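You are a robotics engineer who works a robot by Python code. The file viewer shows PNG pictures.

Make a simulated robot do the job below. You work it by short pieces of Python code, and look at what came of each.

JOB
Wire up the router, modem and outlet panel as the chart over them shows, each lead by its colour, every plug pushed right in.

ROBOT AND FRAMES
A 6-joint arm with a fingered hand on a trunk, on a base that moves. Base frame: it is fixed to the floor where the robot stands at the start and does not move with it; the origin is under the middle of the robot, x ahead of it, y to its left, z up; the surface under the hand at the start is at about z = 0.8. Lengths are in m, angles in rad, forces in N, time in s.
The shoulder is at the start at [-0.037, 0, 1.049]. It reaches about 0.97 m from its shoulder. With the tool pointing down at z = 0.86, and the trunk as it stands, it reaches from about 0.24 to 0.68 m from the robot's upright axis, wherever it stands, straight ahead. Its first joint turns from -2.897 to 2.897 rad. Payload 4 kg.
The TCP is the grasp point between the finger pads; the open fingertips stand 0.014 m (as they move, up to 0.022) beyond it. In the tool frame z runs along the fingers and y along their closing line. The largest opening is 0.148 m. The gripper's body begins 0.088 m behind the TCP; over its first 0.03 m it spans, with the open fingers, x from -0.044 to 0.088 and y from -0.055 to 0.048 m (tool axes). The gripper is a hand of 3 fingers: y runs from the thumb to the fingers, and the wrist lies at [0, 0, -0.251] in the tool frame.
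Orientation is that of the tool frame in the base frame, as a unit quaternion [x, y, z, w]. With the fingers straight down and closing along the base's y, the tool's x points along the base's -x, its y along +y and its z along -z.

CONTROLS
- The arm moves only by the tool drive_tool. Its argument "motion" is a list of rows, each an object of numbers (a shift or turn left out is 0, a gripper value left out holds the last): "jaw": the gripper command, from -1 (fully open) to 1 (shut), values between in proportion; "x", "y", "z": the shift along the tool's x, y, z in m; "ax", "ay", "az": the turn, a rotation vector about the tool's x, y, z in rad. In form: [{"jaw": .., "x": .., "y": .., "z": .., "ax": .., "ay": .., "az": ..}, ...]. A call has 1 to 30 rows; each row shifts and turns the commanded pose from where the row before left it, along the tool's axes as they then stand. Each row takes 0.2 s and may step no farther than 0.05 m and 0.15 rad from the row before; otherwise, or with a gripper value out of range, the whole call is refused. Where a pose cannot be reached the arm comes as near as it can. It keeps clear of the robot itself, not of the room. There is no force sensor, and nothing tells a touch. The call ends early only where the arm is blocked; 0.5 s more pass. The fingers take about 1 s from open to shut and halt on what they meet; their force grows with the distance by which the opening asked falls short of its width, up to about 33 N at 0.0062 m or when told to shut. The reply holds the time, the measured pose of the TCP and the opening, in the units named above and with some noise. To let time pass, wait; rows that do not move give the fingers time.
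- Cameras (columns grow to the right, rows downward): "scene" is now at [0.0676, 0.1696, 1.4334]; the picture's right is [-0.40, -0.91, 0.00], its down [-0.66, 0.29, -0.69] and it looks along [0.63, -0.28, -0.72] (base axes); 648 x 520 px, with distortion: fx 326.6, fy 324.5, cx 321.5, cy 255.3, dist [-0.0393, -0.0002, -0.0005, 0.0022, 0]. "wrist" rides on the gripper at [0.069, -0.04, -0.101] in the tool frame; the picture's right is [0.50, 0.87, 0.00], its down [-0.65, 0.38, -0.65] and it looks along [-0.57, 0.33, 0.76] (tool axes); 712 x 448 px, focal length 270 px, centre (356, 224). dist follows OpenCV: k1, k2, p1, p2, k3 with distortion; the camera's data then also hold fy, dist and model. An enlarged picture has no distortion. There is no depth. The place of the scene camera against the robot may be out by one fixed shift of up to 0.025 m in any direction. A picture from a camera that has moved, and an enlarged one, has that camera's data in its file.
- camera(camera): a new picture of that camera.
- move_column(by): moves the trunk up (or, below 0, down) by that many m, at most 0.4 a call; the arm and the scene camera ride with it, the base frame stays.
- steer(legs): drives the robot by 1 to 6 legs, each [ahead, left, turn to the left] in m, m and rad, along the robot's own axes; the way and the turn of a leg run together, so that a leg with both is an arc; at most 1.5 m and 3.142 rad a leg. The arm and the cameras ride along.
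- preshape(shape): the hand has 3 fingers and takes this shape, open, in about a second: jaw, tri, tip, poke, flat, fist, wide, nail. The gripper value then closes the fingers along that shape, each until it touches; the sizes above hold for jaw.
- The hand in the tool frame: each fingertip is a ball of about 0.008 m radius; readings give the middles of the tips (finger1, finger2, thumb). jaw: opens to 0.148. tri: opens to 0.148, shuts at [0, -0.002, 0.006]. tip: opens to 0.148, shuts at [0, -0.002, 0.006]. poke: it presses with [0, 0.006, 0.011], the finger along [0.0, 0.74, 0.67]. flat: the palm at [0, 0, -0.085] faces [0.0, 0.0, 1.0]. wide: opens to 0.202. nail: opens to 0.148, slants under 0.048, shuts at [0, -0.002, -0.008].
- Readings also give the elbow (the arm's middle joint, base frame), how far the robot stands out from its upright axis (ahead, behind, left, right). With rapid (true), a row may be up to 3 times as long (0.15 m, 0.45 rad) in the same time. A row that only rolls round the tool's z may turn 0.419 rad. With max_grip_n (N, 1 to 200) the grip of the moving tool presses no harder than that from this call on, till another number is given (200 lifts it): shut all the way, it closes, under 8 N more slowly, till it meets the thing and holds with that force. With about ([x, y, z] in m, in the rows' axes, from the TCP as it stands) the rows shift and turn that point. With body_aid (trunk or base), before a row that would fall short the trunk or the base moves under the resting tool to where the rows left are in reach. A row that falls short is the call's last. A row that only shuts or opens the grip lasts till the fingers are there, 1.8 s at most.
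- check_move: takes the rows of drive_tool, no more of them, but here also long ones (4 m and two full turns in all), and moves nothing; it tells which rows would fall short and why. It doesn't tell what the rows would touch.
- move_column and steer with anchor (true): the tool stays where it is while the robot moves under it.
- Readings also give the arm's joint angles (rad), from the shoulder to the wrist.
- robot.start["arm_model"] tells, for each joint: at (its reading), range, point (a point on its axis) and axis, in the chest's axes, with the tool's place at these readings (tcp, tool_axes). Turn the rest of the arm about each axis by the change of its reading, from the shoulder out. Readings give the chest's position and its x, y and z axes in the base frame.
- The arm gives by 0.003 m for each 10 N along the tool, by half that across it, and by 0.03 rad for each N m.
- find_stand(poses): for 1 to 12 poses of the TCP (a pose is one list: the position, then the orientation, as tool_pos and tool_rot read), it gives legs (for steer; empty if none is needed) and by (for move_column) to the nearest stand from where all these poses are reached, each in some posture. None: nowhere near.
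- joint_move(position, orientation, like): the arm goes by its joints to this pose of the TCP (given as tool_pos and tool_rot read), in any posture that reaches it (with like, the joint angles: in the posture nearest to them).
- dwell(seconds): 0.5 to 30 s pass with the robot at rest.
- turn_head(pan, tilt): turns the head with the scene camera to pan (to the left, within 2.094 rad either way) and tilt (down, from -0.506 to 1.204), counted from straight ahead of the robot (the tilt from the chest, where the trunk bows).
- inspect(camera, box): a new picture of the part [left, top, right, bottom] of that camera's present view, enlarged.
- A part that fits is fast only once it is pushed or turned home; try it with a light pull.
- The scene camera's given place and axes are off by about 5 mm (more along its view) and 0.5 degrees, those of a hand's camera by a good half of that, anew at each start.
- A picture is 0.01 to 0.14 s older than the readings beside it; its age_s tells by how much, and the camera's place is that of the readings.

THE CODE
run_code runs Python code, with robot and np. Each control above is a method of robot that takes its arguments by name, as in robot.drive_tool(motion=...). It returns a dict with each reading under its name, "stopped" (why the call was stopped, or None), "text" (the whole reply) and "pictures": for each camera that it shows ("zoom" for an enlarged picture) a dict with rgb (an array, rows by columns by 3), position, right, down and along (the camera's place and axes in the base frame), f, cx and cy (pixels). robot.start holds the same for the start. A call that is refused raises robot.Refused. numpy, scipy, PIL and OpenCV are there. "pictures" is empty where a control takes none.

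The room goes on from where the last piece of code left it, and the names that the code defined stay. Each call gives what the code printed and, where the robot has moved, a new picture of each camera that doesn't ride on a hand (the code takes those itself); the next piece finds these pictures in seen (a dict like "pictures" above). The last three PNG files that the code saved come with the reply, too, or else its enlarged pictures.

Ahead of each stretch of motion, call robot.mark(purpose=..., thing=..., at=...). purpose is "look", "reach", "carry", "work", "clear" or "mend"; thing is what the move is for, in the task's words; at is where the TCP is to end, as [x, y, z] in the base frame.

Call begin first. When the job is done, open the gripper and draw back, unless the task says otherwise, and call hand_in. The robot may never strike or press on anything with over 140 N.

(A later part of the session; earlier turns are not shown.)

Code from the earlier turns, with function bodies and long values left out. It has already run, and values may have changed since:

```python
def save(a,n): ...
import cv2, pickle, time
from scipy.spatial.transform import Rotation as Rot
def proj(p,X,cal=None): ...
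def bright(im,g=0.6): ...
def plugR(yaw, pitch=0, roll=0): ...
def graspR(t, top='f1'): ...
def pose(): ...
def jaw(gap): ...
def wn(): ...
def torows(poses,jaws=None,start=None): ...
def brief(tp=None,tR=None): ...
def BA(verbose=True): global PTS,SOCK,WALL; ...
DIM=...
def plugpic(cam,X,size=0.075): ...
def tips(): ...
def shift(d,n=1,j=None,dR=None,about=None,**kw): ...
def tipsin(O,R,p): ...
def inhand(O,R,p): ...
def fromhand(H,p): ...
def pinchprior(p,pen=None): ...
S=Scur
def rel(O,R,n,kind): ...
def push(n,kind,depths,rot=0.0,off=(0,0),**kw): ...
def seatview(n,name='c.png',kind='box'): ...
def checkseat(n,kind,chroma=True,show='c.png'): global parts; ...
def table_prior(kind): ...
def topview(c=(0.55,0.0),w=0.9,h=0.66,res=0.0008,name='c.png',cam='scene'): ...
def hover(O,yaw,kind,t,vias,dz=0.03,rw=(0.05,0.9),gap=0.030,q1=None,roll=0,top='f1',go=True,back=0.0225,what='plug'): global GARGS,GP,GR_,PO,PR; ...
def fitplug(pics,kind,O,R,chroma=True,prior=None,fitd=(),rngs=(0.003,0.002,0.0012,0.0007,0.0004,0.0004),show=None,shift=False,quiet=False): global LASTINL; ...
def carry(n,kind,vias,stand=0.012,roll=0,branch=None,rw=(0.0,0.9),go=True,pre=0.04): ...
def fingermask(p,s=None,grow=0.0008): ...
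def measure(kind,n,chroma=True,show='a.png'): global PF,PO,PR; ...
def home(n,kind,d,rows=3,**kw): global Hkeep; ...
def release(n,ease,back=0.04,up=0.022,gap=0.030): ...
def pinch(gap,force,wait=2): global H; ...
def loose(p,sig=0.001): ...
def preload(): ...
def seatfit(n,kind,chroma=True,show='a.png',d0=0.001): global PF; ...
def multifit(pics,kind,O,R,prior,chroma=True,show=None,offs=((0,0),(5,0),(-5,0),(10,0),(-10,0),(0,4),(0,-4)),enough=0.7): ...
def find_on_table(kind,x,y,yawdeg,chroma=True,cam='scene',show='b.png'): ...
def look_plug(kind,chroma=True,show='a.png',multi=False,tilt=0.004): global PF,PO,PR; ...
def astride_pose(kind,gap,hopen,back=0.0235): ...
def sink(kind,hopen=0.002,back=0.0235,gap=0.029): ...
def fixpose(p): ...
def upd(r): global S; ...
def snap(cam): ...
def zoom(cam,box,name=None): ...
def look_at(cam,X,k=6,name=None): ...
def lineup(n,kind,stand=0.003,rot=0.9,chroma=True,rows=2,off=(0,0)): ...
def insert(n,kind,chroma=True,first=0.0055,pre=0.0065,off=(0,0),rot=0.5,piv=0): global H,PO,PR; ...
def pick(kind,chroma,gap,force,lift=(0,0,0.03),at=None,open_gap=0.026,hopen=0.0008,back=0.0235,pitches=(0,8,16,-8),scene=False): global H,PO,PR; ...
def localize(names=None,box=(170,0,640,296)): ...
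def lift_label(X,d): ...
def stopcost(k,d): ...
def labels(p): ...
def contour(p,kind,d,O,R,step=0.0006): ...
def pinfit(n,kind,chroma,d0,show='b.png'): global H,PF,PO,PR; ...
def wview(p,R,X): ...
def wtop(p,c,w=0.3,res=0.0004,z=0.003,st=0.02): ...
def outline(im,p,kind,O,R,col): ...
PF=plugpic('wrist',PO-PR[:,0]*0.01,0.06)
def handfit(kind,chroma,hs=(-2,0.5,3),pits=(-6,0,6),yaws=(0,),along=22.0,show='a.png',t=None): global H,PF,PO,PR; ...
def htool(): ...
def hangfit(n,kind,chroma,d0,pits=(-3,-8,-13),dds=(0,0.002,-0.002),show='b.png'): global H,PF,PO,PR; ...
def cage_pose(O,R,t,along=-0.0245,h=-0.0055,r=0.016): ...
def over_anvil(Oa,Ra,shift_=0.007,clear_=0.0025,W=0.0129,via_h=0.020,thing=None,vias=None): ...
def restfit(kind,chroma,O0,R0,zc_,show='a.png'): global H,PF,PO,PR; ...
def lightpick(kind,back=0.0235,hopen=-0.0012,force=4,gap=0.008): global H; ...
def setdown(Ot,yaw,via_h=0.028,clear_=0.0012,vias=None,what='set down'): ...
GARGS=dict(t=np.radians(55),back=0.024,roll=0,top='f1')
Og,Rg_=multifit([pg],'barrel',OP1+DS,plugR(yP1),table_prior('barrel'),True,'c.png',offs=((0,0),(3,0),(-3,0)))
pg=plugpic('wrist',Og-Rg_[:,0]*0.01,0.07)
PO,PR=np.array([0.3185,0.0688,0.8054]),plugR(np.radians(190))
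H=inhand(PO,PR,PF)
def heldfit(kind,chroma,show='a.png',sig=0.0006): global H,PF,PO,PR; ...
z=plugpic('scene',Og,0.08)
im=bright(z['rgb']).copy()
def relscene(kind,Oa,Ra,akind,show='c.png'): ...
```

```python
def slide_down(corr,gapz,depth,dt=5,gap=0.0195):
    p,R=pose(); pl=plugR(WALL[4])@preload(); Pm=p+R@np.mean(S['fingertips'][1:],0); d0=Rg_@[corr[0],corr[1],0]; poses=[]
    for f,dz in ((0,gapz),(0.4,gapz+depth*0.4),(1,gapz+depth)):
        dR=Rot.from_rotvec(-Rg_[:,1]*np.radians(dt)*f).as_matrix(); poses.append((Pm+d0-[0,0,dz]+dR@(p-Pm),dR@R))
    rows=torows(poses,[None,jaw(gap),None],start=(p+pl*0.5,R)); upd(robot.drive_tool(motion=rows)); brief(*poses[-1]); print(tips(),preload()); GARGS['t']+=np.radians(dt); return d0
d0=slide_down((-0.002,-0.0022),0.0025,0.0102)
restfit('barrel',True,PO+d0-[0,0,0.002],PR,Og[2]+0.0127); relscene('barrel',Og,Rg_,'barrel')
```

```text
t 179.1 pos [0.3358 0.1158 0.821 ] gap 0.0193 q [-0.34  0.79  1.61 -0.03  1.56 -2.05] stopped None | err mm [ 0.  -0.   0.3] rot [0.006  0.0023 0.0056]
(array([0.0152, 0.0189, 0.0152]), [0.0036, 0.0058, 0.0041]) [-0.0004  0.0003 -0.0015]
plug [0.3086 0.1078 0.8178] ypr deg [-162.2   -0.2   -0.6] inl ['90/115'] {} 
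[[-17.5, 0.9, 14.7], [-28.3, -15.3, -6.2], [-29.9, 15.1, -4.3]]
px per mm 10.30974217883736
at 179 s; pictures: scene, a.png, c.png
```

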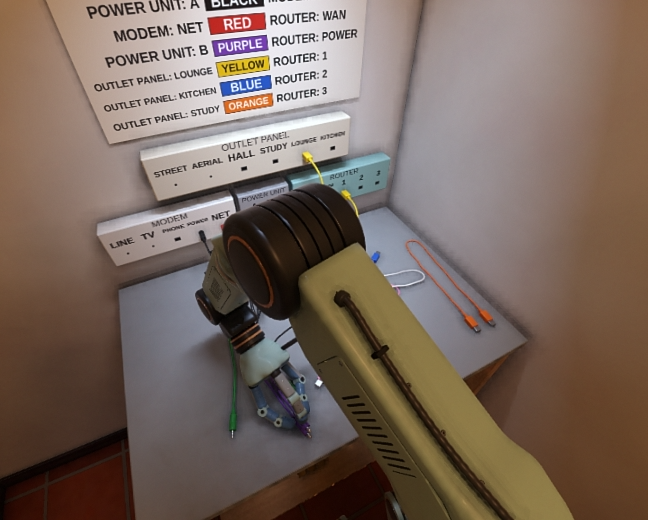

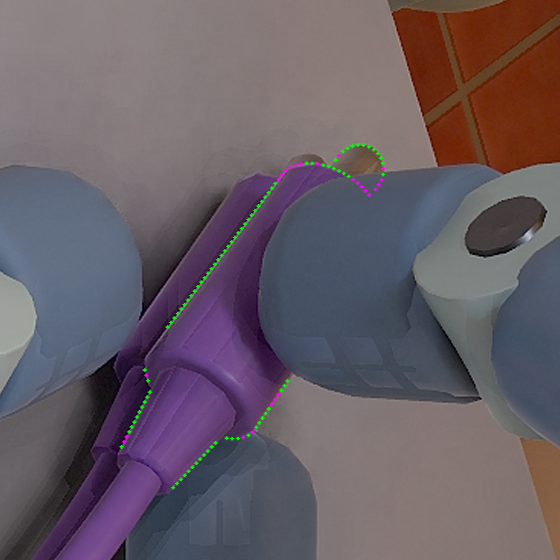

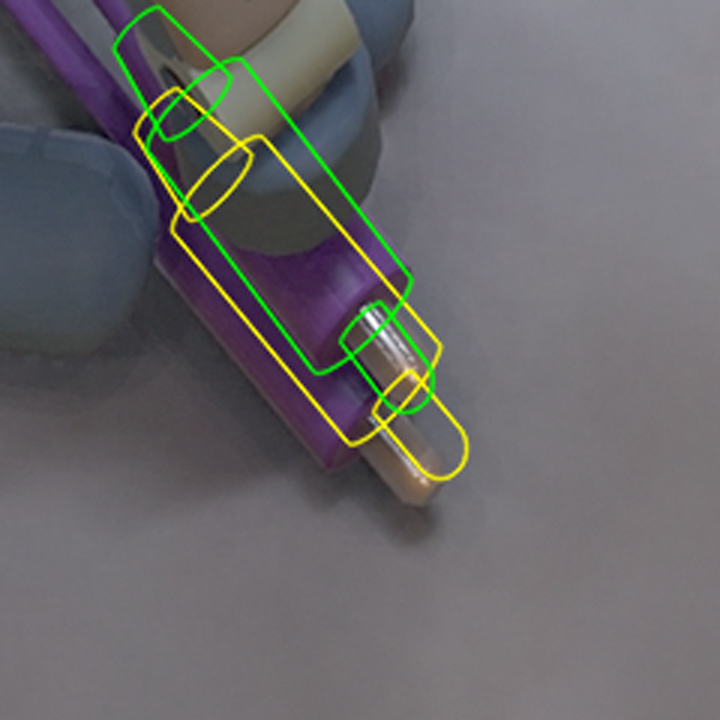

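```python
def cage_close(fw,down,N=14):
    p,R=pose(); a=PR[:,0]*[1,1,0]
    rows=torows([(p+a*fw+[0,0,0.0003],R),(p+a*fw-[0,0,down],R)],[None,jaw(0.004)])
    upd(robot.drive_tool(motion=rows,max_grip_n=N)); brief(); print(tips(),preload())
cage_close(0.0042,0.0015)
handfit('barrel',True,hs=(-5.5,),pits=(0,8,14),yaws=(-8,0,8),along=24); print(htool())
z=plugpic('scene',Og,0.08); save(bright(z['rgb']),'c.png')
```

```text
t 180.2 pos [0.3322 0.115  0.8194] gap 0.0156 q [-0.34  0.79  1.62 -0.03  1.54 -2.05] stopped None
(array([0.0191, 0.0147, 0.0135]), [0.0062, 0.005, 0.0046]) [-0.0008  0.0004 -0.0009]
plug [0.3017 0.1079 0.8139] ypr deg [-165.8    5.3   -0.4] inl ['53/94'] {} 
tips in plug [[-18.2, 1.7, 16.9], [-30.1, -12.5, -5.1], [-32.6, 12.4, -5.0]] in-hand ypr [-4.9  6.  -0.2]
[-30.55   0.67  -6.  ]
at 180 s; pictures: scene, a.png, c.png
```

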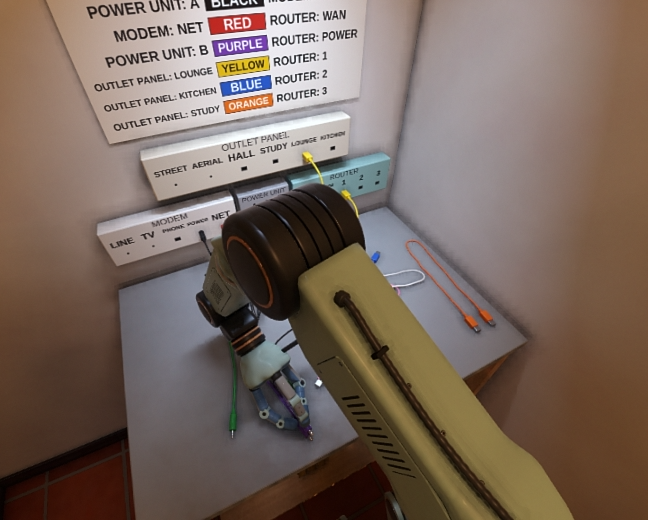

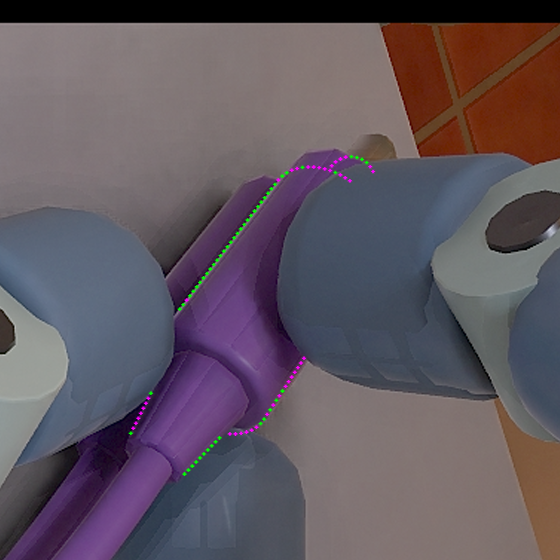

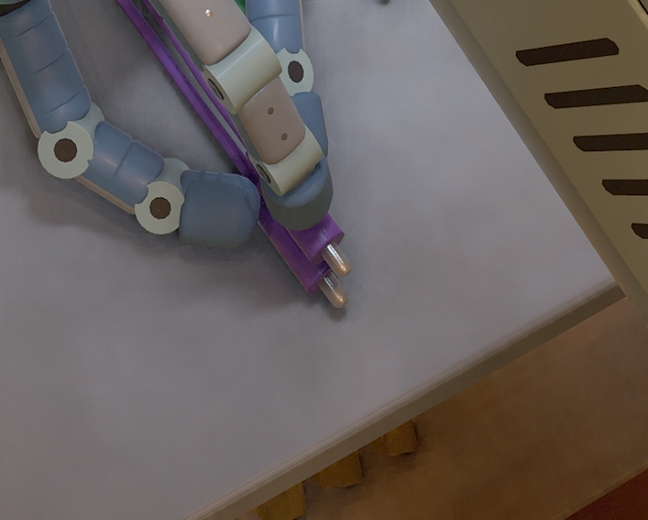

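```python
restfit('barrel',True,np.array([0.3045,0.1065,0.818]),plugR(np.radians(198)),0.818)
O1,R1,_=fitplug([PF,plugpic('scene',PO,0.07)],'barrel',PO,PR,chroma=True,shift=False,rngs=(0.001,0.0007,0.0005,0.0004),show='b.png'); print(tipsin(O1,R1,PF).tolist())
relscene('barrel',Og,Rg_,'barrel'); print(S['fingertips'])
```

```text
plug [0.3027 0.1059 0.8177] ypr deg [-163.5    0.8   -0. ] inl ['76/104'] {} 
[[-16.2, 0.2, 14.4], [-30.4, -13.5, -6.4], [-31.8, 11.5, -6.3]]
plug [0.3029 0.1058 0.8178] ypr deg [-163.3    0.7   -0. ] inl ['80/104', '36/88'] {} 
[[-16.0, 0.2, 14.3], [-30.3, -13.6, -6.5], [-31.6, 11.5, -6.3]]
px per mm 10.306709492617683
[[0.0165, 0.0097, 0.0062], [-0.0122, 0.0082, 0.005], [0.0004, -0.0135, 0.0046]]
at 180 s; pictures: a.png, b.png, c.png
```

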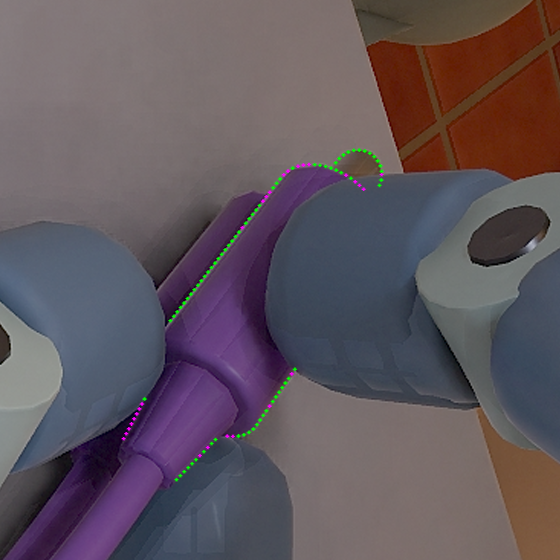

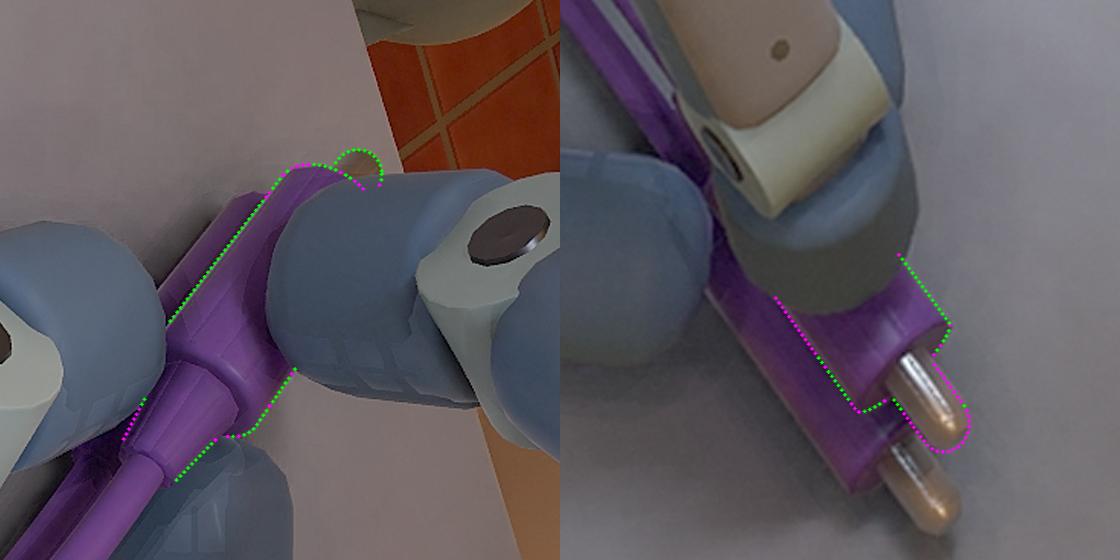

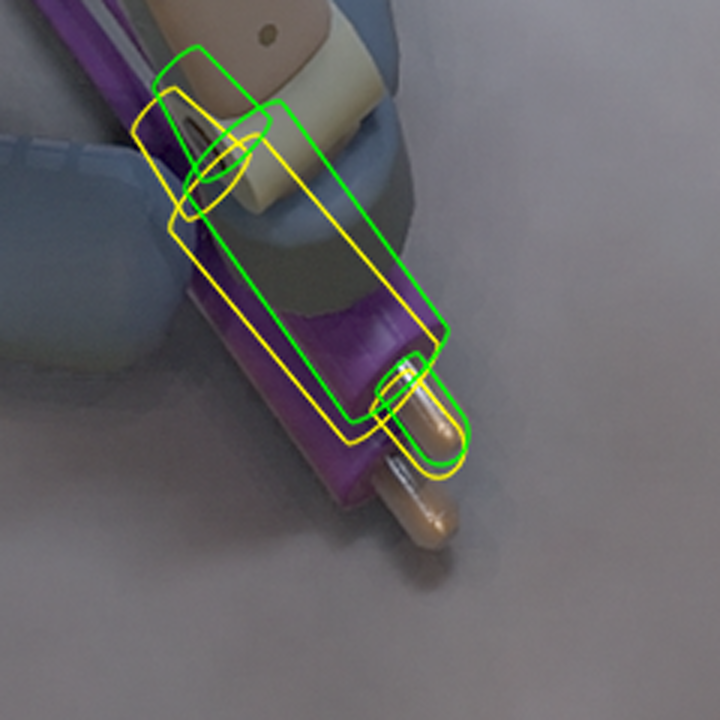

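```python
p,R=pose(); a=PR[:,0]*[1,1,0]
robot.mark(purpose='mend',thing='purple lead, close the fingers further forward',at=(p+a*0.0065).tolist())
rows=torows([(p+[0,0,0.003],R),(p+[0,0,0.0032],R),(p+a*0.0068+[0,0,0.0032],R)],[jaw(0.0215),None,None])
upd(robot.drive_tool(motion=rows)); brief(); print(tips(),preload())
restfit('barrel',True,PO,PR,0.818); relscene('barrel',Og,Rg_,'barrel')
```

```text
t 181.5 pos [0.324  0.1141 0.8224] gap 0.0213 q [-0.34  0.78  1.66 -0.03  1.52 -2.05] stopped None
(array([0.0191, 0.0179, 0.0178]), [0.0062, 0.0059, 0.0059]) [ 0.001  -0.0006 -0.001 ]
plug [0.3001 0.1071 0.8182] ypr deg [-170.3   -1.5    0.6] inl ['60/103'] {} 
[[-9.9, 0.1, 16.3], [-22.6, -18.6, -5.1], [-28.3, 13.0, -6.1]]
px per mm 10.308574935096775
at 182 s; pictures: scene, a.png, c.png
```

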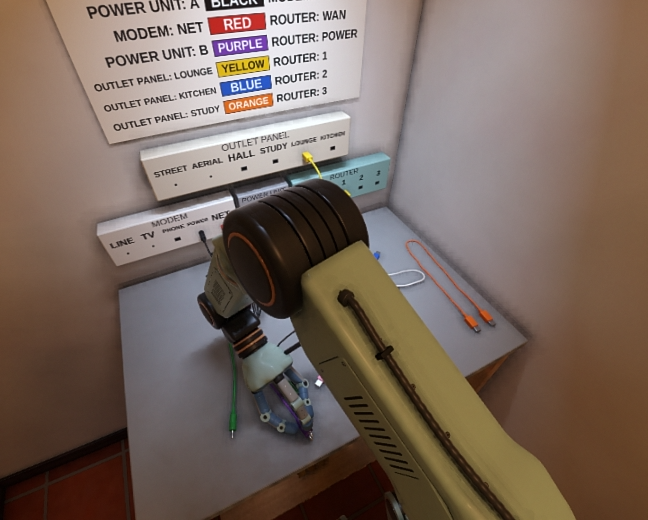

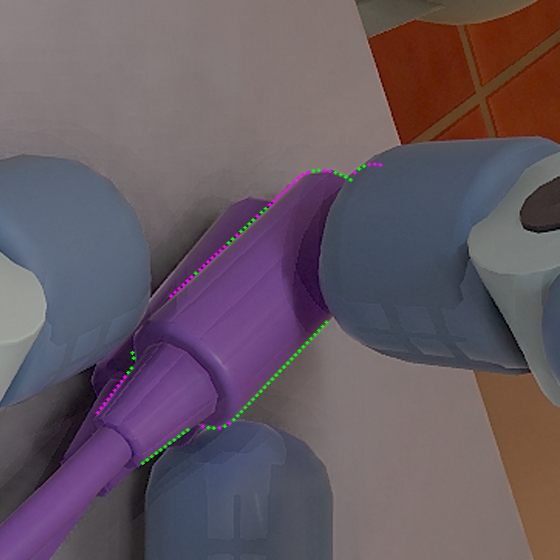

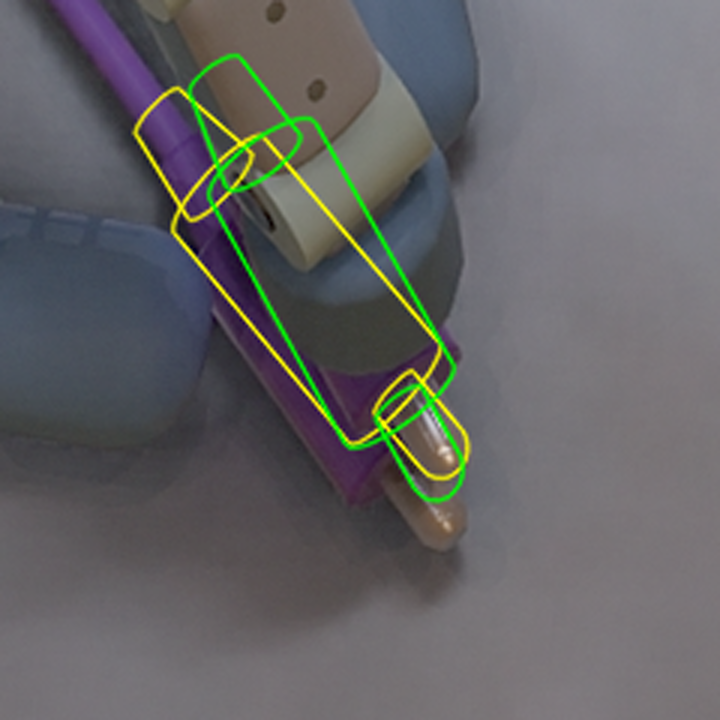

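```python
upd(robot.drive_tool(motion=[{'jaw':jaw(0.004)},{}],max_grip_n=14)); brief(); print(tips(),preload())
def twofit(kind,chroma,show='a.png'):
    global PO,PR,H
    ps=plugpic('scene',PO,0.07)
    PO,PR,_=fitplug([PF,ps],kind,PO,PR,prior=pinchprior(PF),chroma=chroma,shift=True,rngs=(0.0012,0.001,0.0007,0.0005,0.0004),show=show); H=inhand(PO,PR,PF); print(tipsin(PO,PR,PF).tolist())
handfit('barrel',True,hs=(-5.5,),pits=(0,8,14),yaws=(-8,0,8),along=23.5); print(htool())
z=plugpic('scene',Og,0.08); save(bright(z['rgb']),'c.png')
```

```text
t 182.7 pos [0.3253 0.1136 0.8236] gap 0.014 q [-0.34  0.78  1.66 -0.03  1.53 -2.05] stopped None
(array([0.0152, 0.0109, 0.0119]), [0.006, 0.0044, 0.0049]) [-0.0003 -0.0003 -0.0017]
plug [0.3016 0.1027 0.8169] ypr deg [-157.2    8.2   -1. ] inl ['83/92'] {} 
tips in plug [[-14.4, 0.4, 13.3], [-24.8, -10.1, -3.7], [-24.1, 10.1, -5.7]] in-hand ypr [ 3.8  8.7 -0.8]
[-23.86   0.2   -6.66]
at 183 s; pictures: scene, a.png, c.png
```

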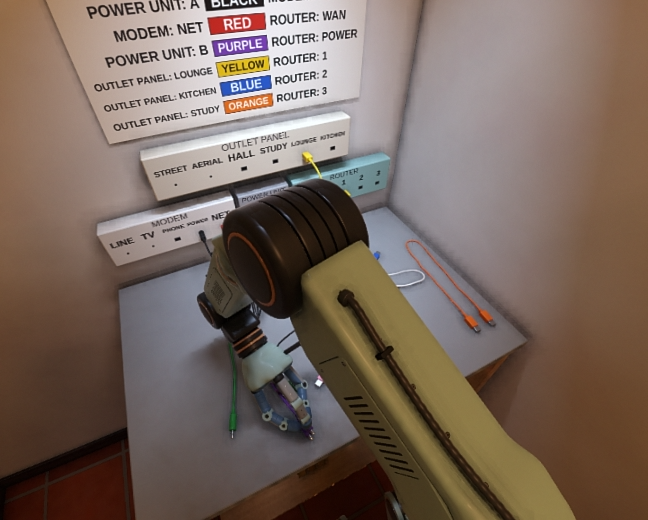

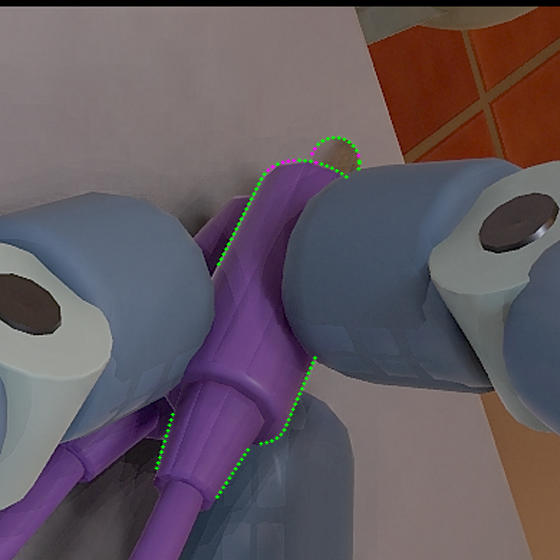

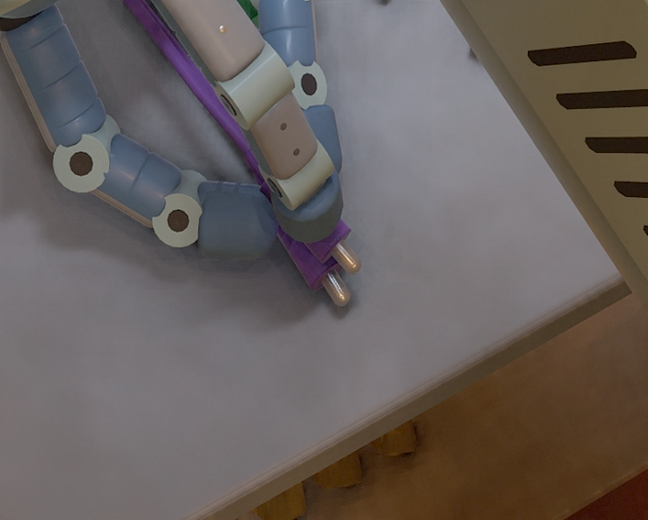

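```python
def predict(pitch_to=20.0,yawf=0.3,t=None):
    global H
    Rp=graspR(GARGS['t']).T; y,pi,r=Rot.from_matrix(Rp.T@H[1]).as_euler('ZYX'); teff=np.degrees(GARGS['t']+pi); new=np.radians(teff+(90-teff)*0.48)-GARGS['t']
    Rn=Rp@plugR(y*yawf,new,0); c=H[0]-H[1][:,0]*0.021; H=(c+Rn[:,0]*0.022,Rn); print('t_eff',round(teff,1),'->',round(np.degrees(GARGS['t']+new),1))
predict(); p,R=pose()
poses=carry('B','barrel',[p+[0.004,0,0.04],np.array([0.46,0.07,0.98]),np.array([0.63,0.015,0.98])],stand=0.008,branch=-1,rw=(0.08,0.88),pre=0.035)
localize(); handfit('barrel',True,hs=(-5.5,),pits=(12,20,27),yaws=(0,),along=24); print(htool()); rel(PO,PR,'B','barrel')
save(bright(snap('wrist')['rgb']),'b.png')
```

```text
t_eff 64.7 -> 76.9
rows 34 maxdq 0.15 ikerr 0.0000 limit 0.34 q_end [ 0.03  0.65  1.84 -0.09 -0.87  1.1 ] {'table': (0.023, 'tip', 0), 'wall': (0.073, 'tip', 33), 'right': (0.329, 'wrist', 32), 'low': (0.028, 'tip', 33), 'up': (0.092, 'kn', 33)}
t 190.8 pos [ 0.7541 -0.0045  0.9254] gap 0.0138 q [ 0.03  0.65  1.84 -0.08 -0.87  1.09] stopped None | err mm [-0.9 -0.1 -0.4] rot [-0.0077 -0.0026 -0.0021]
reading-cam base [-0.7 -1.2 -0.4] tool [-1.   0.7 -0.6] rot [-1.8 -1.1  1.4]
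(array([0.0115, 0.0113, 0.0129]), [0.0052, 0.004, 0.0048])
loc ['B', 'RPOW'] 6 [-1.11 -0.32  0.58  0.4  -0.1   0.39] rms mm 0.08
plug [ 0.7805 -0.0016  0.924 ] ypr deg [3.1 1.1 0.1] inl ['58/70'] {} 
tips in plug [[-19.4, 0.3, 12.0], [-24.5, -10.0, -5.2], [-23.4, 10.3, -5.8]] in-hand ypr [ 1.  22.   0.4]
[-22.47  -0.64  -6.16]
tip vs B (in,left,up) mm [-10.06   1.23  -1.07] ypr [-0.3  1.1  0.1]
at 191 s; pictures: scene, a.png, b.png
```

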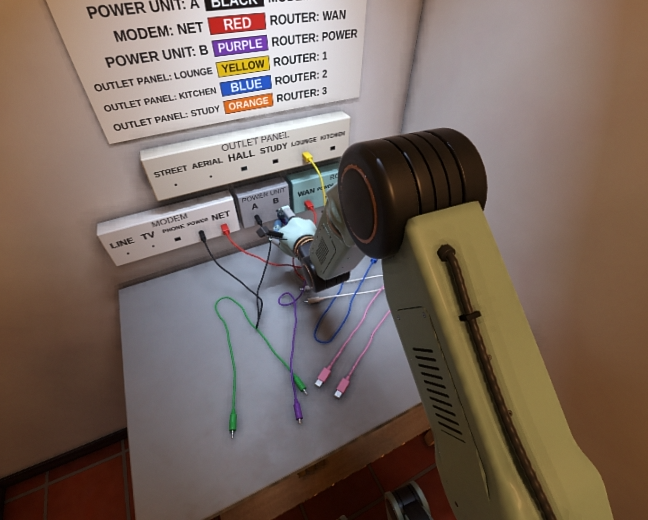

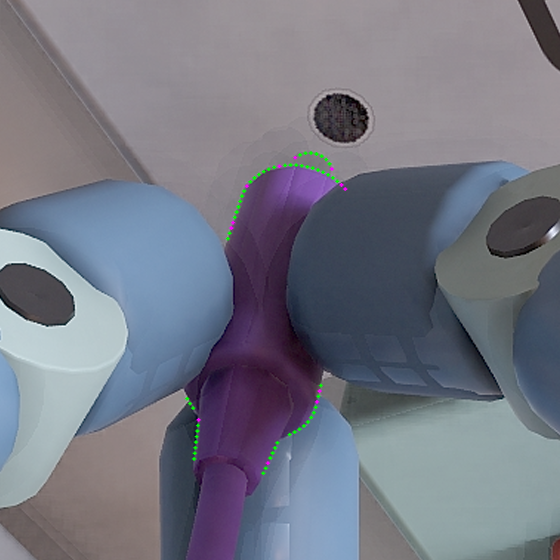

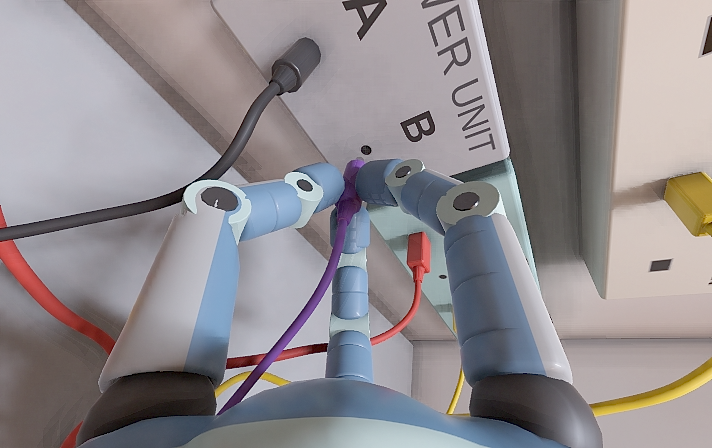

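```python
def push_round(n,kind,chroma,pre=0.0098):
    L=DIM[kind]['l']; push(n,kind,[0.0015,L*0.6,L+0.003,L+pre],rot=0.3); print(tips(),'preload',preload()); localize(); e=hangfit(n,kind,chroma,0.0005,pits=(0,2.5,-2.5),dds=(0,0.002)); seatview(n,kind=kind); return e
e=lineup('B','barrel',stand=0.002,rot=1.0,chroma=True,rows=1)
if np.abs(e[1:]).max()<0.0011: push_round('B','barrel',True)
```

```text
t 191.7 pos [ 0.7622 -0.0053  0.9258] gap 0.0137 q [ 0.03  0.67  1.81 -0.1  -0.88  1.1 ] stopped None | err mm [ 0.4 -0.8 -0.9] rot [-0.0027  0.0003  0.0052]
(array([0.0119, 0.011 , 0.0129]), [0.0053, 0.0052, 0.0053])
loc ['RPOW'] 6 [-0.95  0.21  1.16  0.62 -0.05 -0.1 ] rms mm 0.08
plug [ 0.7893 -0.0016  0.9254] ypr deg [ 3.2 -0.4  0.1] inl ['58/76'] {} 
tip vs B (in,left,up) mm [-1.26  0.76  0.59] ypr [-0.1 -0.4  0.1]
[[-19.0, -1.6, 12.3], [-23.2, -9.6, -5.6], [-23.0, 10.0, -6.5]]
t 192.7 pos [ 0.7769 -0.0051  0.9253] gap 0.0144 q [ 0.03  0.7   1.75 -0.11 -0.84  1.11] stopped None | err mm [-6.6 -1.8 -1.2] rot [-0.0006  0.0004  0.0018]
(array([0.0106, 0.0116, 0.0125]), [0.0041, 0.0038, 0.0045]) preload [ 0.0062 -0.0004  0.0001]
loc ['RPOW'] 4 [-0.75 -0.47  2.34  0.2  -0.13 -0.14] rms mm 0.05
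plug [ 0.8    -0.0019  0.9249] ypr deg [ 3.6 -0.3 -0. ] inl ['54/61'] {} 
face mm [-0.46 -0.11  0.03]
[[-17.8, -0.5, 11.0], [-21.8, -11.1, -5.4], [-20.8, 9.6, -5.4]]
tip vs B (in,left,up) mm [ 9.34 -0.07  0.09] ypr [ 0.3 -0.3 -0. ]
at 193 s; pictures: scene, a.png, b.png, c.png
```

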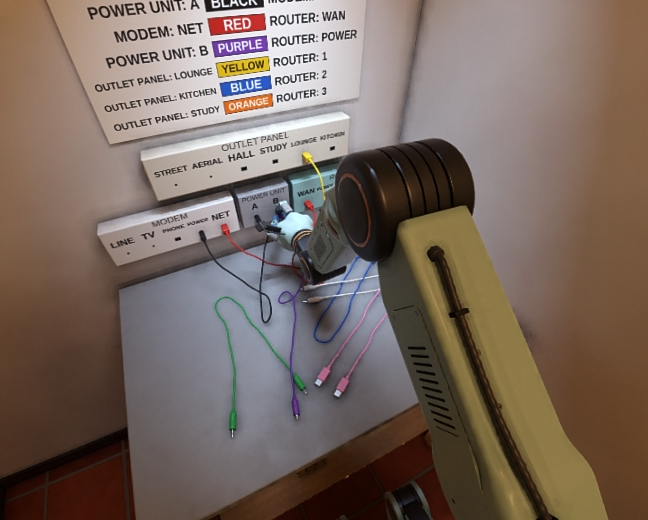

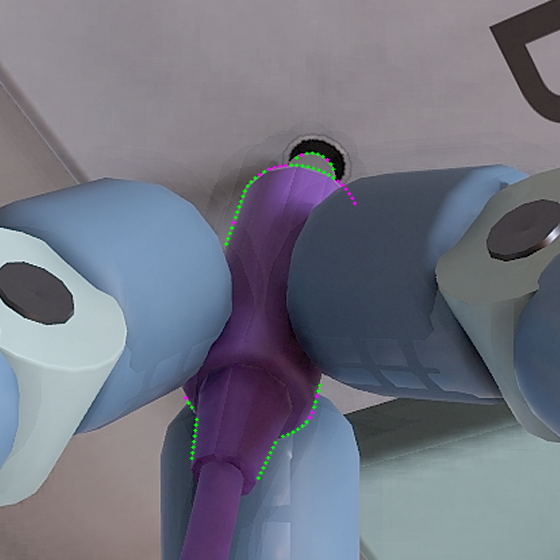

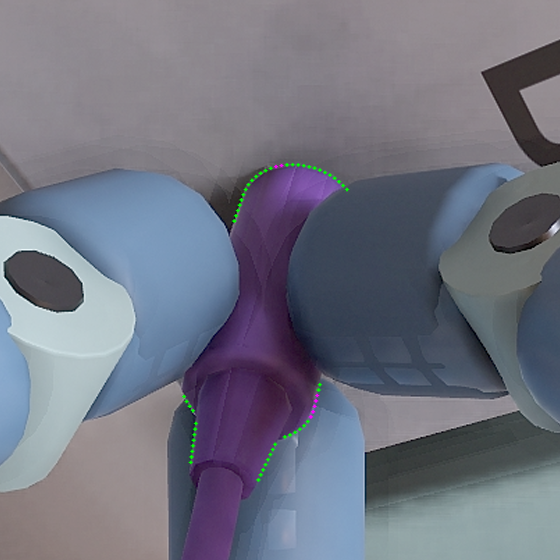

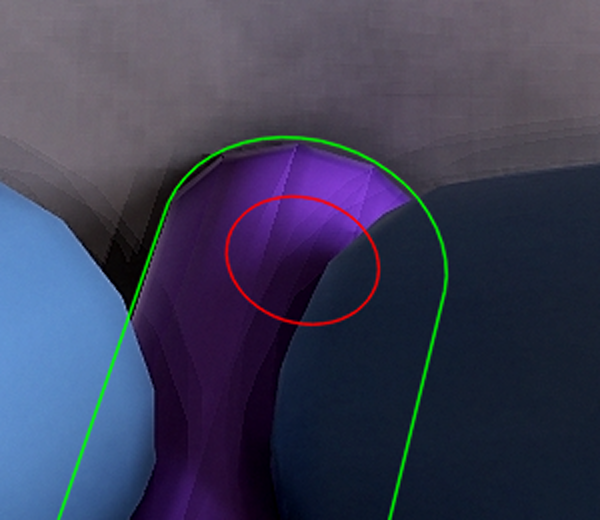

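```python
a0=seatview('B',None,'barrel')
upd(robot.drive_tool(motion=shift(wn()*0.0028,1),max_grip_n=17)); print(tips(),preload()); localize(); hangfit('B','barrel',True,0.0005,pits=(0,),dds=(0,0.001)); save(np.hstack([a0,seatview('B',None,'barrel')]),'c.png')
```

```text
(array([0.0105, 0.0116, 0.0125]), [0.0029, 0.0038, 0.0045]) [ 0.0086 -0.0016  0.0003]
loc ['RPOW'] 5 [-0.84 -0.95  1.46  0.53 -0.14 -0.09] rms mm 0.06
plug [ 0.8017 -0.0017  0.9249] ypr deg [ 6.1 -2.8 -0.1] inl ['35/38'] {} 
face mm [ 1.25 -0.06  0.07]
[[-19.1, 0.1, 12.2], [-23.1, -9.8, -4.1], [-21.2, 10.8, -4.3]]
tip vs B (in,left,up) mm [11.03  0.41  0.56] ypr [ 2.7 -2.8 -0.1]
at 193 s; pictures: scene, b.png, c.png
```

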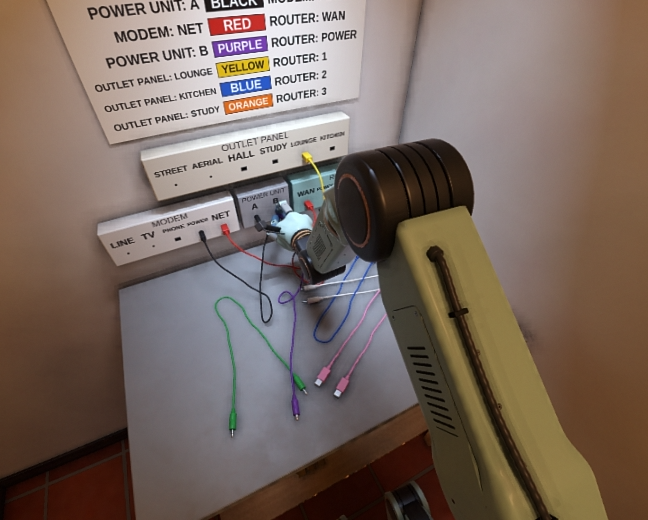

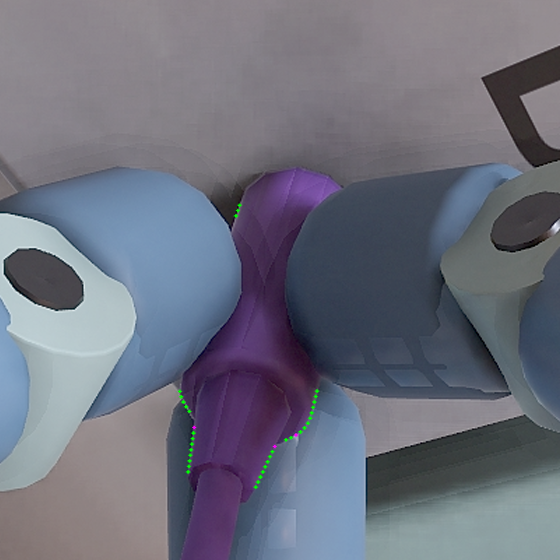

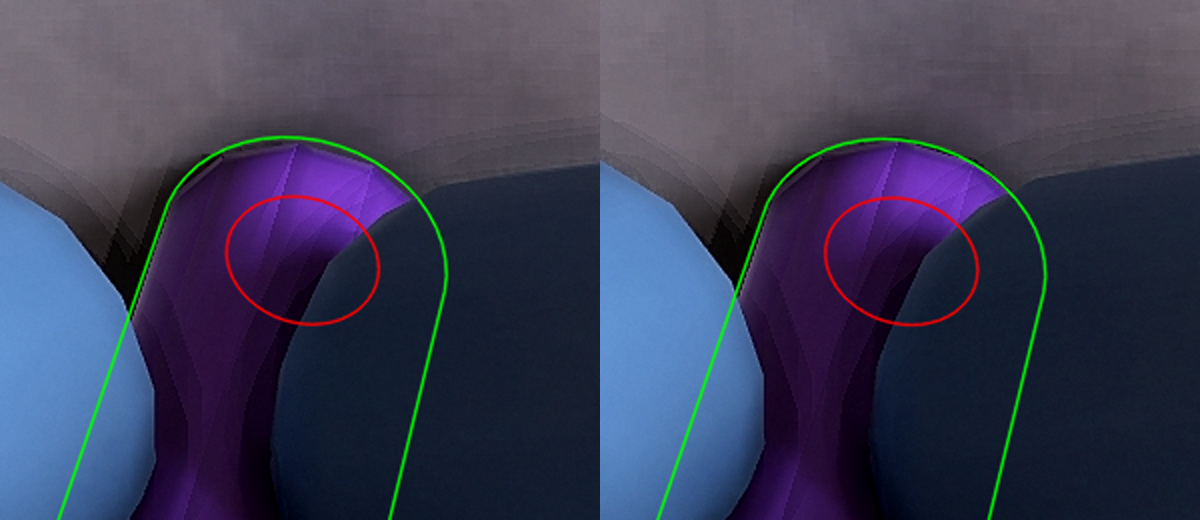

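```python
release('B',0.0105,gap=0.026); checkseat('B','barrel',True,show='b.png')
topview((0.52,0.0),0.72,0.56,0.0007,'c.png')
```

```text
t 195.6 pos [ 0.7367 -0.0092  0.9474] gap 0.0247 q [ 0.04  0.58  1.92 -0.11 -0.91  1.1 ] stopped None
(array([0.0207, 0.0202, 0.0222]), [0.006, 0.0065, 0.007])
loc ['STUDY'] 14 [ 0.09  0.36  1.3  -0.33  0.37 -0.91] rms mm 0.17
plug [ 0.8    -0.0018  0.925 ] ypr deg [3.4 0.2 0. ] inl ['86/95'] {} 
SEAT B front face (in,left,up) mm [-0.4  -0.08  0.16]
at 196 s; pictures: scene, b.png, c.png
```

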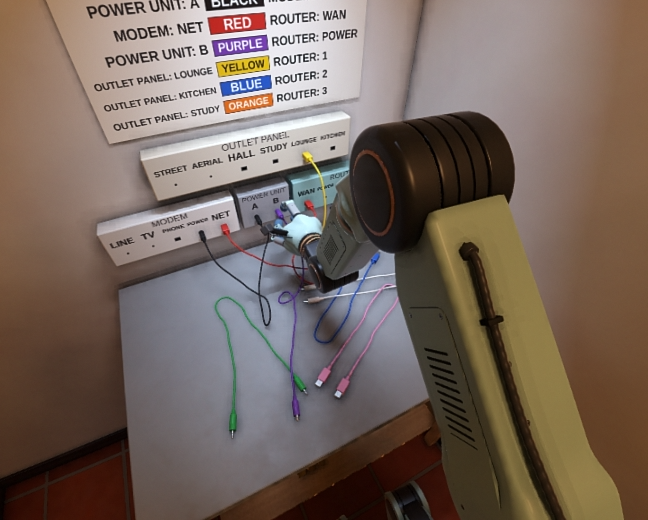

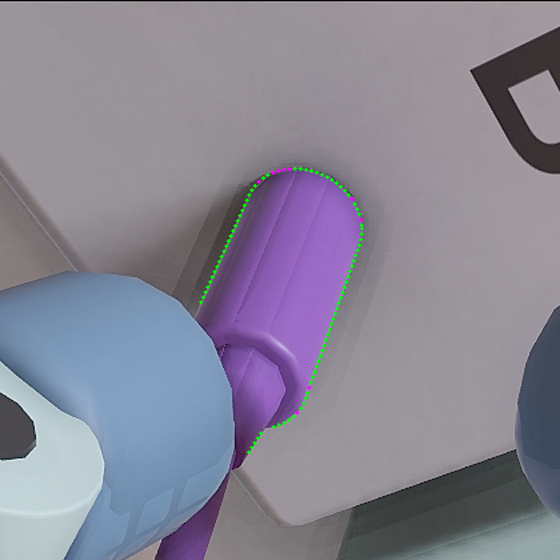

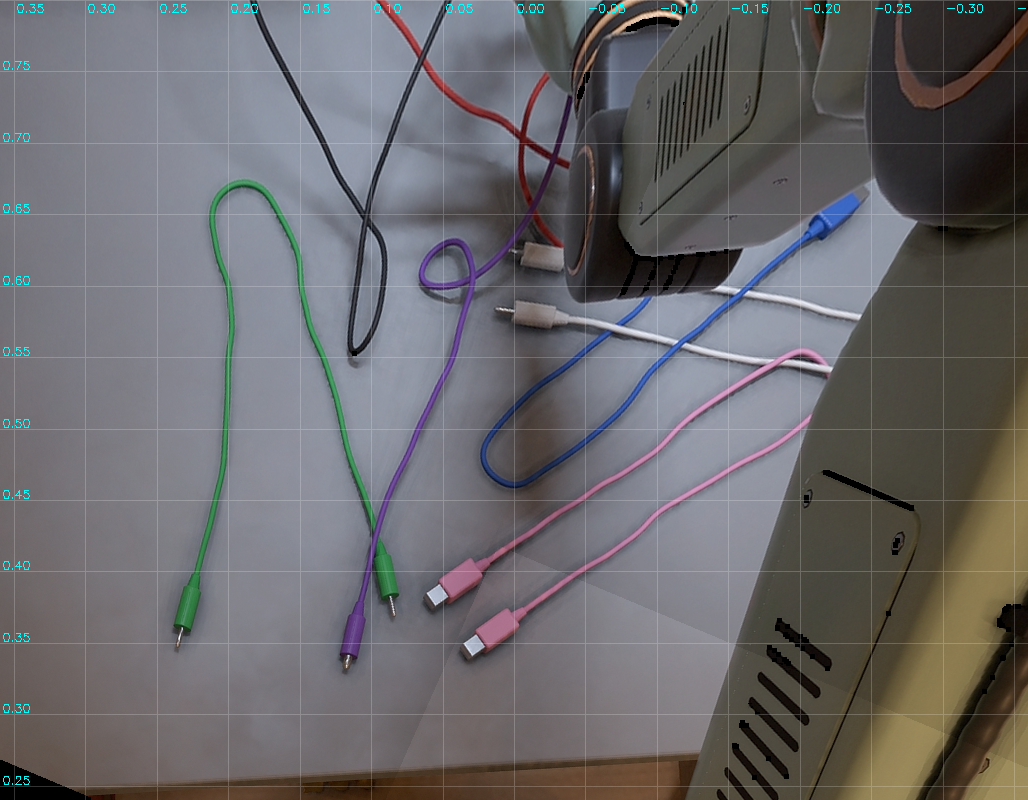

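```python
OP1,yP1=find_on_table('barrel',0.339,0.116,170,True,show=None); yP1%=2*np.pi
OG1,yG1=find_on_table('jack',0.359,0.232,166,True,show=None); yG1%=2*np.pi
OG2,yG2=find_on_table('jack',0.382,0.088,190,True,show=None); yG2%=2*np.pi
DS=np.array([-0.001,0.0004,0])
poses=hover(OP1+DS,yP1,'barrel',48,[np.array([0.65,0.02,1.01]),np.array([0.47,0.08,0.95])],dz=0.013,gap=0.026,back=0.0215,what='second plug')
look_plug('barrel',True)
save(bright(snap('wrist')['rgb']),'b.png')
```

```text
plug [0.3401 0.1164 0.8054] ypr deg [167.9  -0.    0. ] inl ['74/163'] {} 
plug [0.3596 0.2324 0.8054] ypr deg [165.  -0.  -0.] inl ['64/187'] {} 
plug [0.3814 0.0872 0.8054] ypr deg [-167.6    0.     0. ] inl ['81/161'] {} 
rows 29 maxdq 0.27 ikerr 0.0000 limit 0.40 q_end [-0.14  0.68  1.7   0.24  1.39 -1.88] {'table': (0.012, 'tip', 28), 'wall': (0.1, 'tip', 0), 'right': (0.328, 'wrist', 0), 'low': (0.055, 'tip', 0), 'up': (0.076, 'tip', 0)}
t 201.8 pos [0.3562 0.116  0.8332] gap 0.0245 q [-0.14  0.67  1.72  0.25  1.39 -1.88] stopped None | err mm [-2.9  3.4  1.6] rot [ 0.0044 -0.0005  0.0007]
reading-cam base [-0.   0.8  0.1] tool [-0.2  0.8  0.1] rot [0.4 1.2 3.7]
plug [0.3385 0.1167 0.8054] ypr deg [167.6   0.   -0. ] inl ['110/124'] {} 
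[[0.6, -1.7, 39.1], [-19.4, -20.0, 16.2], [-20.3, 15.6, 16.0]]
at 202 s; pictures: scene, a.png, b.png
```

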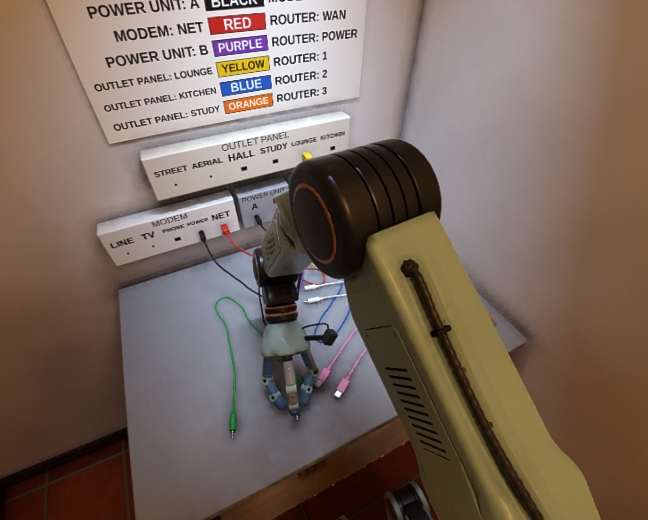

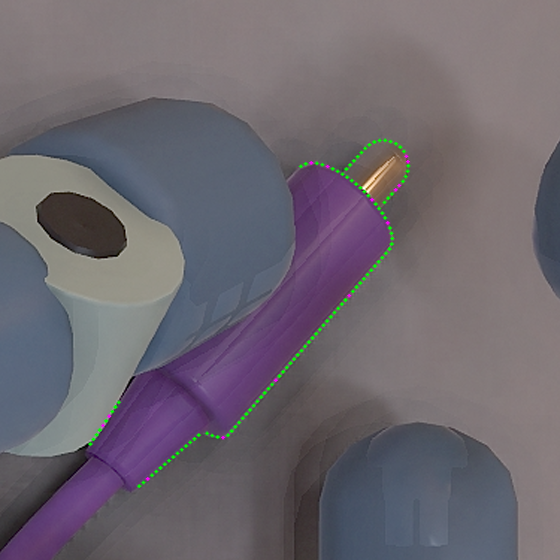

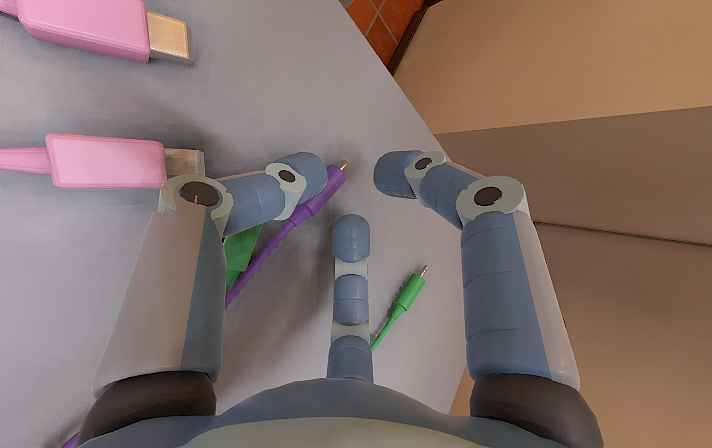

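```python
pg=plugpic('wrist',OG1-plugR(yG1)[:,0]*0.01,0.07); Og,Rg_=multifit([pg],'jack',OG1+DS,plugR(yG1),table_prior('jack'),True,None,offs=((0,0),(3,0),(-3,0)))
Og=(Og+OG1+[-0.0016,0.0003,0])/2
lightpick('barrel',back=0.0215,force=3.5,gap=0.0085); look_plug('barrel',True,tilt=0.02); H=inhand(PO,PR,PF); print(htool())
if LASTINL>15:
    over_anvil(Og,Rg_,shift_=0.008,clear_=0.0022,via_h=0.021)
    heldfit('barrel',True); print('vs anvil',np.round((PO-Og)@Rg_*1000,1),np.round((PO-PR[:,0]*0.022-Og)@Rg_*1000,1)); relscene('barrel',Og,Rg_,'jack')
```

```text
plug [0.3583 0.233  0.8055] ypr deg [165.   0.   0.] inl ['174/193'] {} 
t 203.2 pos [0.3599 0.1121 0.8173] gap 0.0148 q [-0.14  0.7   1.7   0.24  1.37 -1.88] stopped None | err mm [ 1.7 -0.3  1.7] rot [-0.0064  0.0006  0.0005]
(array([0.0103, 0.0136, 0.0127]), [0.0042, 0.0059, 0.0057])
plug [0.3386 0.1183 0.8053] ypr deg [168.4   0.5   0. ] inl ['63/69'] {} 
[[-11.9, 2.9, 17.7], [-20.8, -11.0, 5.2], [-21.7, 13.0, 4.2]]
[-21.97   1.99   3.58]
rows 7 maxdq 0.05 ikerr 0.0000 limit 0.55 q_end [-0.31  0.77  1.5   0.38  1.46 -1.69] {'table': (0.01, 'tip', 0), 'wall': (0.202, 'wrist', 6), 'right': (0.408, 'fore', 0), 'low': (0.157, 'wrist', 6), 'up': (0.161, 'wrist', 6)}
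t 205.1 pos [0.387  0.2238 0.834 ] gap 0.0129 q [-0.3   0.77  1.5   0.38  1.46 -1.7 ] stopped None | err mm [0.5 0.6 0.7] rot [0.0004 0.004  0.0026]
(array([0.0095, 0.0143, 0.0136]), [0.0044, 0.0066, 0.0059])
plug [0.3655 0.2331 0.818 ] ypr deg [163.1   0.5  -0.1] inl ['55/63'] {} 
[[-13.0, 1.9, 19.4], [-22.0, -10.7, 5.3], [-22.9, 13.3, 6.1]] [-22.55   1.62   5.93]
vs anvil [-7.  -2.2 12.6] [-29.   -1.4  12.8]
px per mm 9.720459595828308
at 205 s; pictures: scene, a.png, c.png
```

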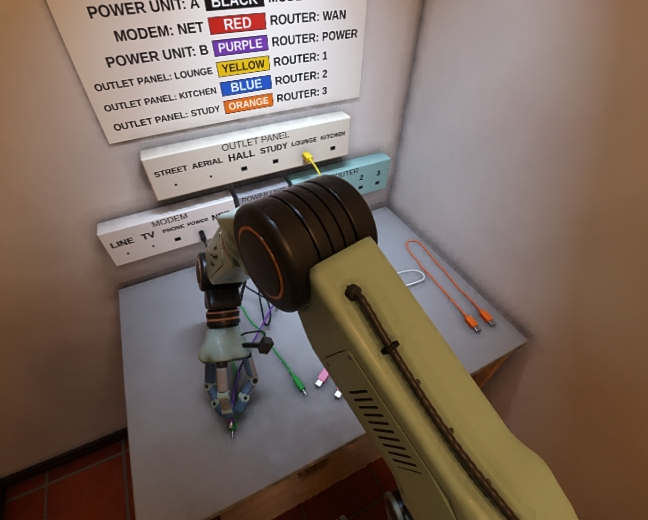

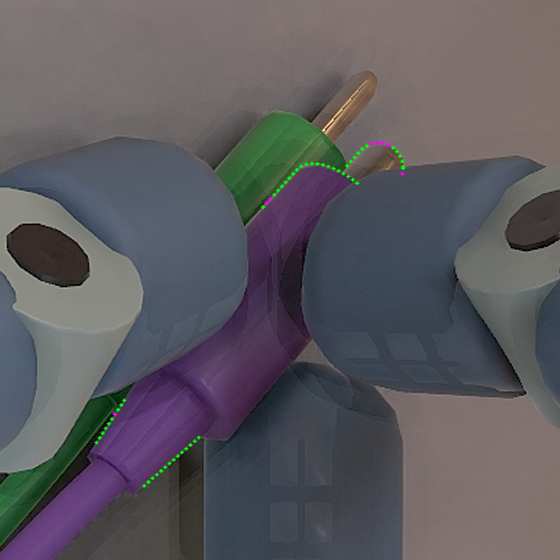

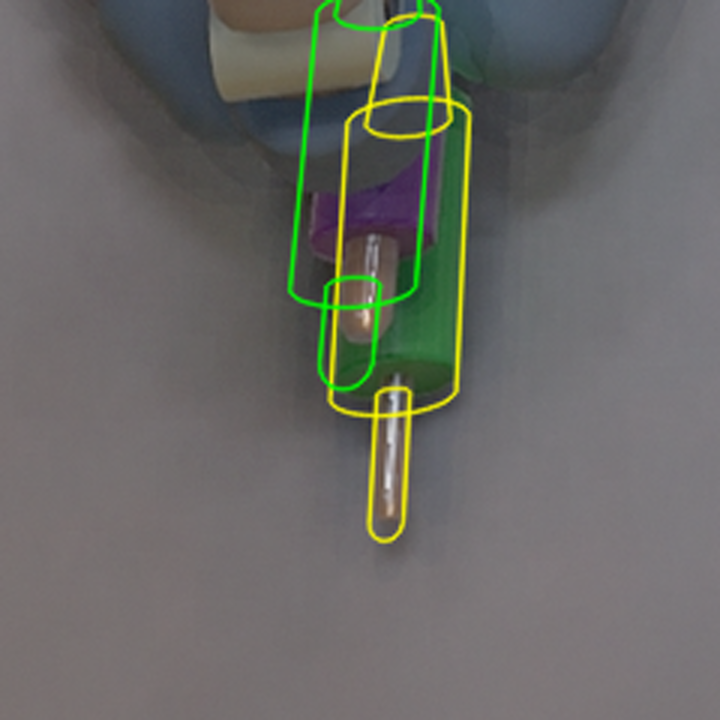

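```python
d0=slide_down((0.0008,0.0),0.0022,0.0078,dt=8,gap=0.0215)
restfit('barrel',True,Og+Rg_@[-0.008,0,0.0127],Rg_,Og[2]+0.0127); relscene('barrel',Og,Rg_,'jack')
```

```text
t 206.1 pos [0.3882 0.2245 0.8239] gap 0.0207 q [-0.28  0.88  1.39  0.42  1.6  -1.71] stopped None | err mm [ 0.7  0.8 -0. ] rot [ 0.0029 -0.0011 -0.0014]
(array([0.0141, 0.0173, 0.0177]), [0.004, 0.0063, 0.0066]) [-0.0005 -0.0014 -0.0013]
plug [0.3662 0.2317 0.8192] ypr deg [158.4  -4.1   0.6] inl ['19/102'] {} 
[[-11.7, -0.1, 14.9], [-21.8, -17.0, -4.3], [-25.0, 13.4, -4.9]]
px per mm 9.71995539376105
at 206 s; pictures: scene, a.png, c.png
```

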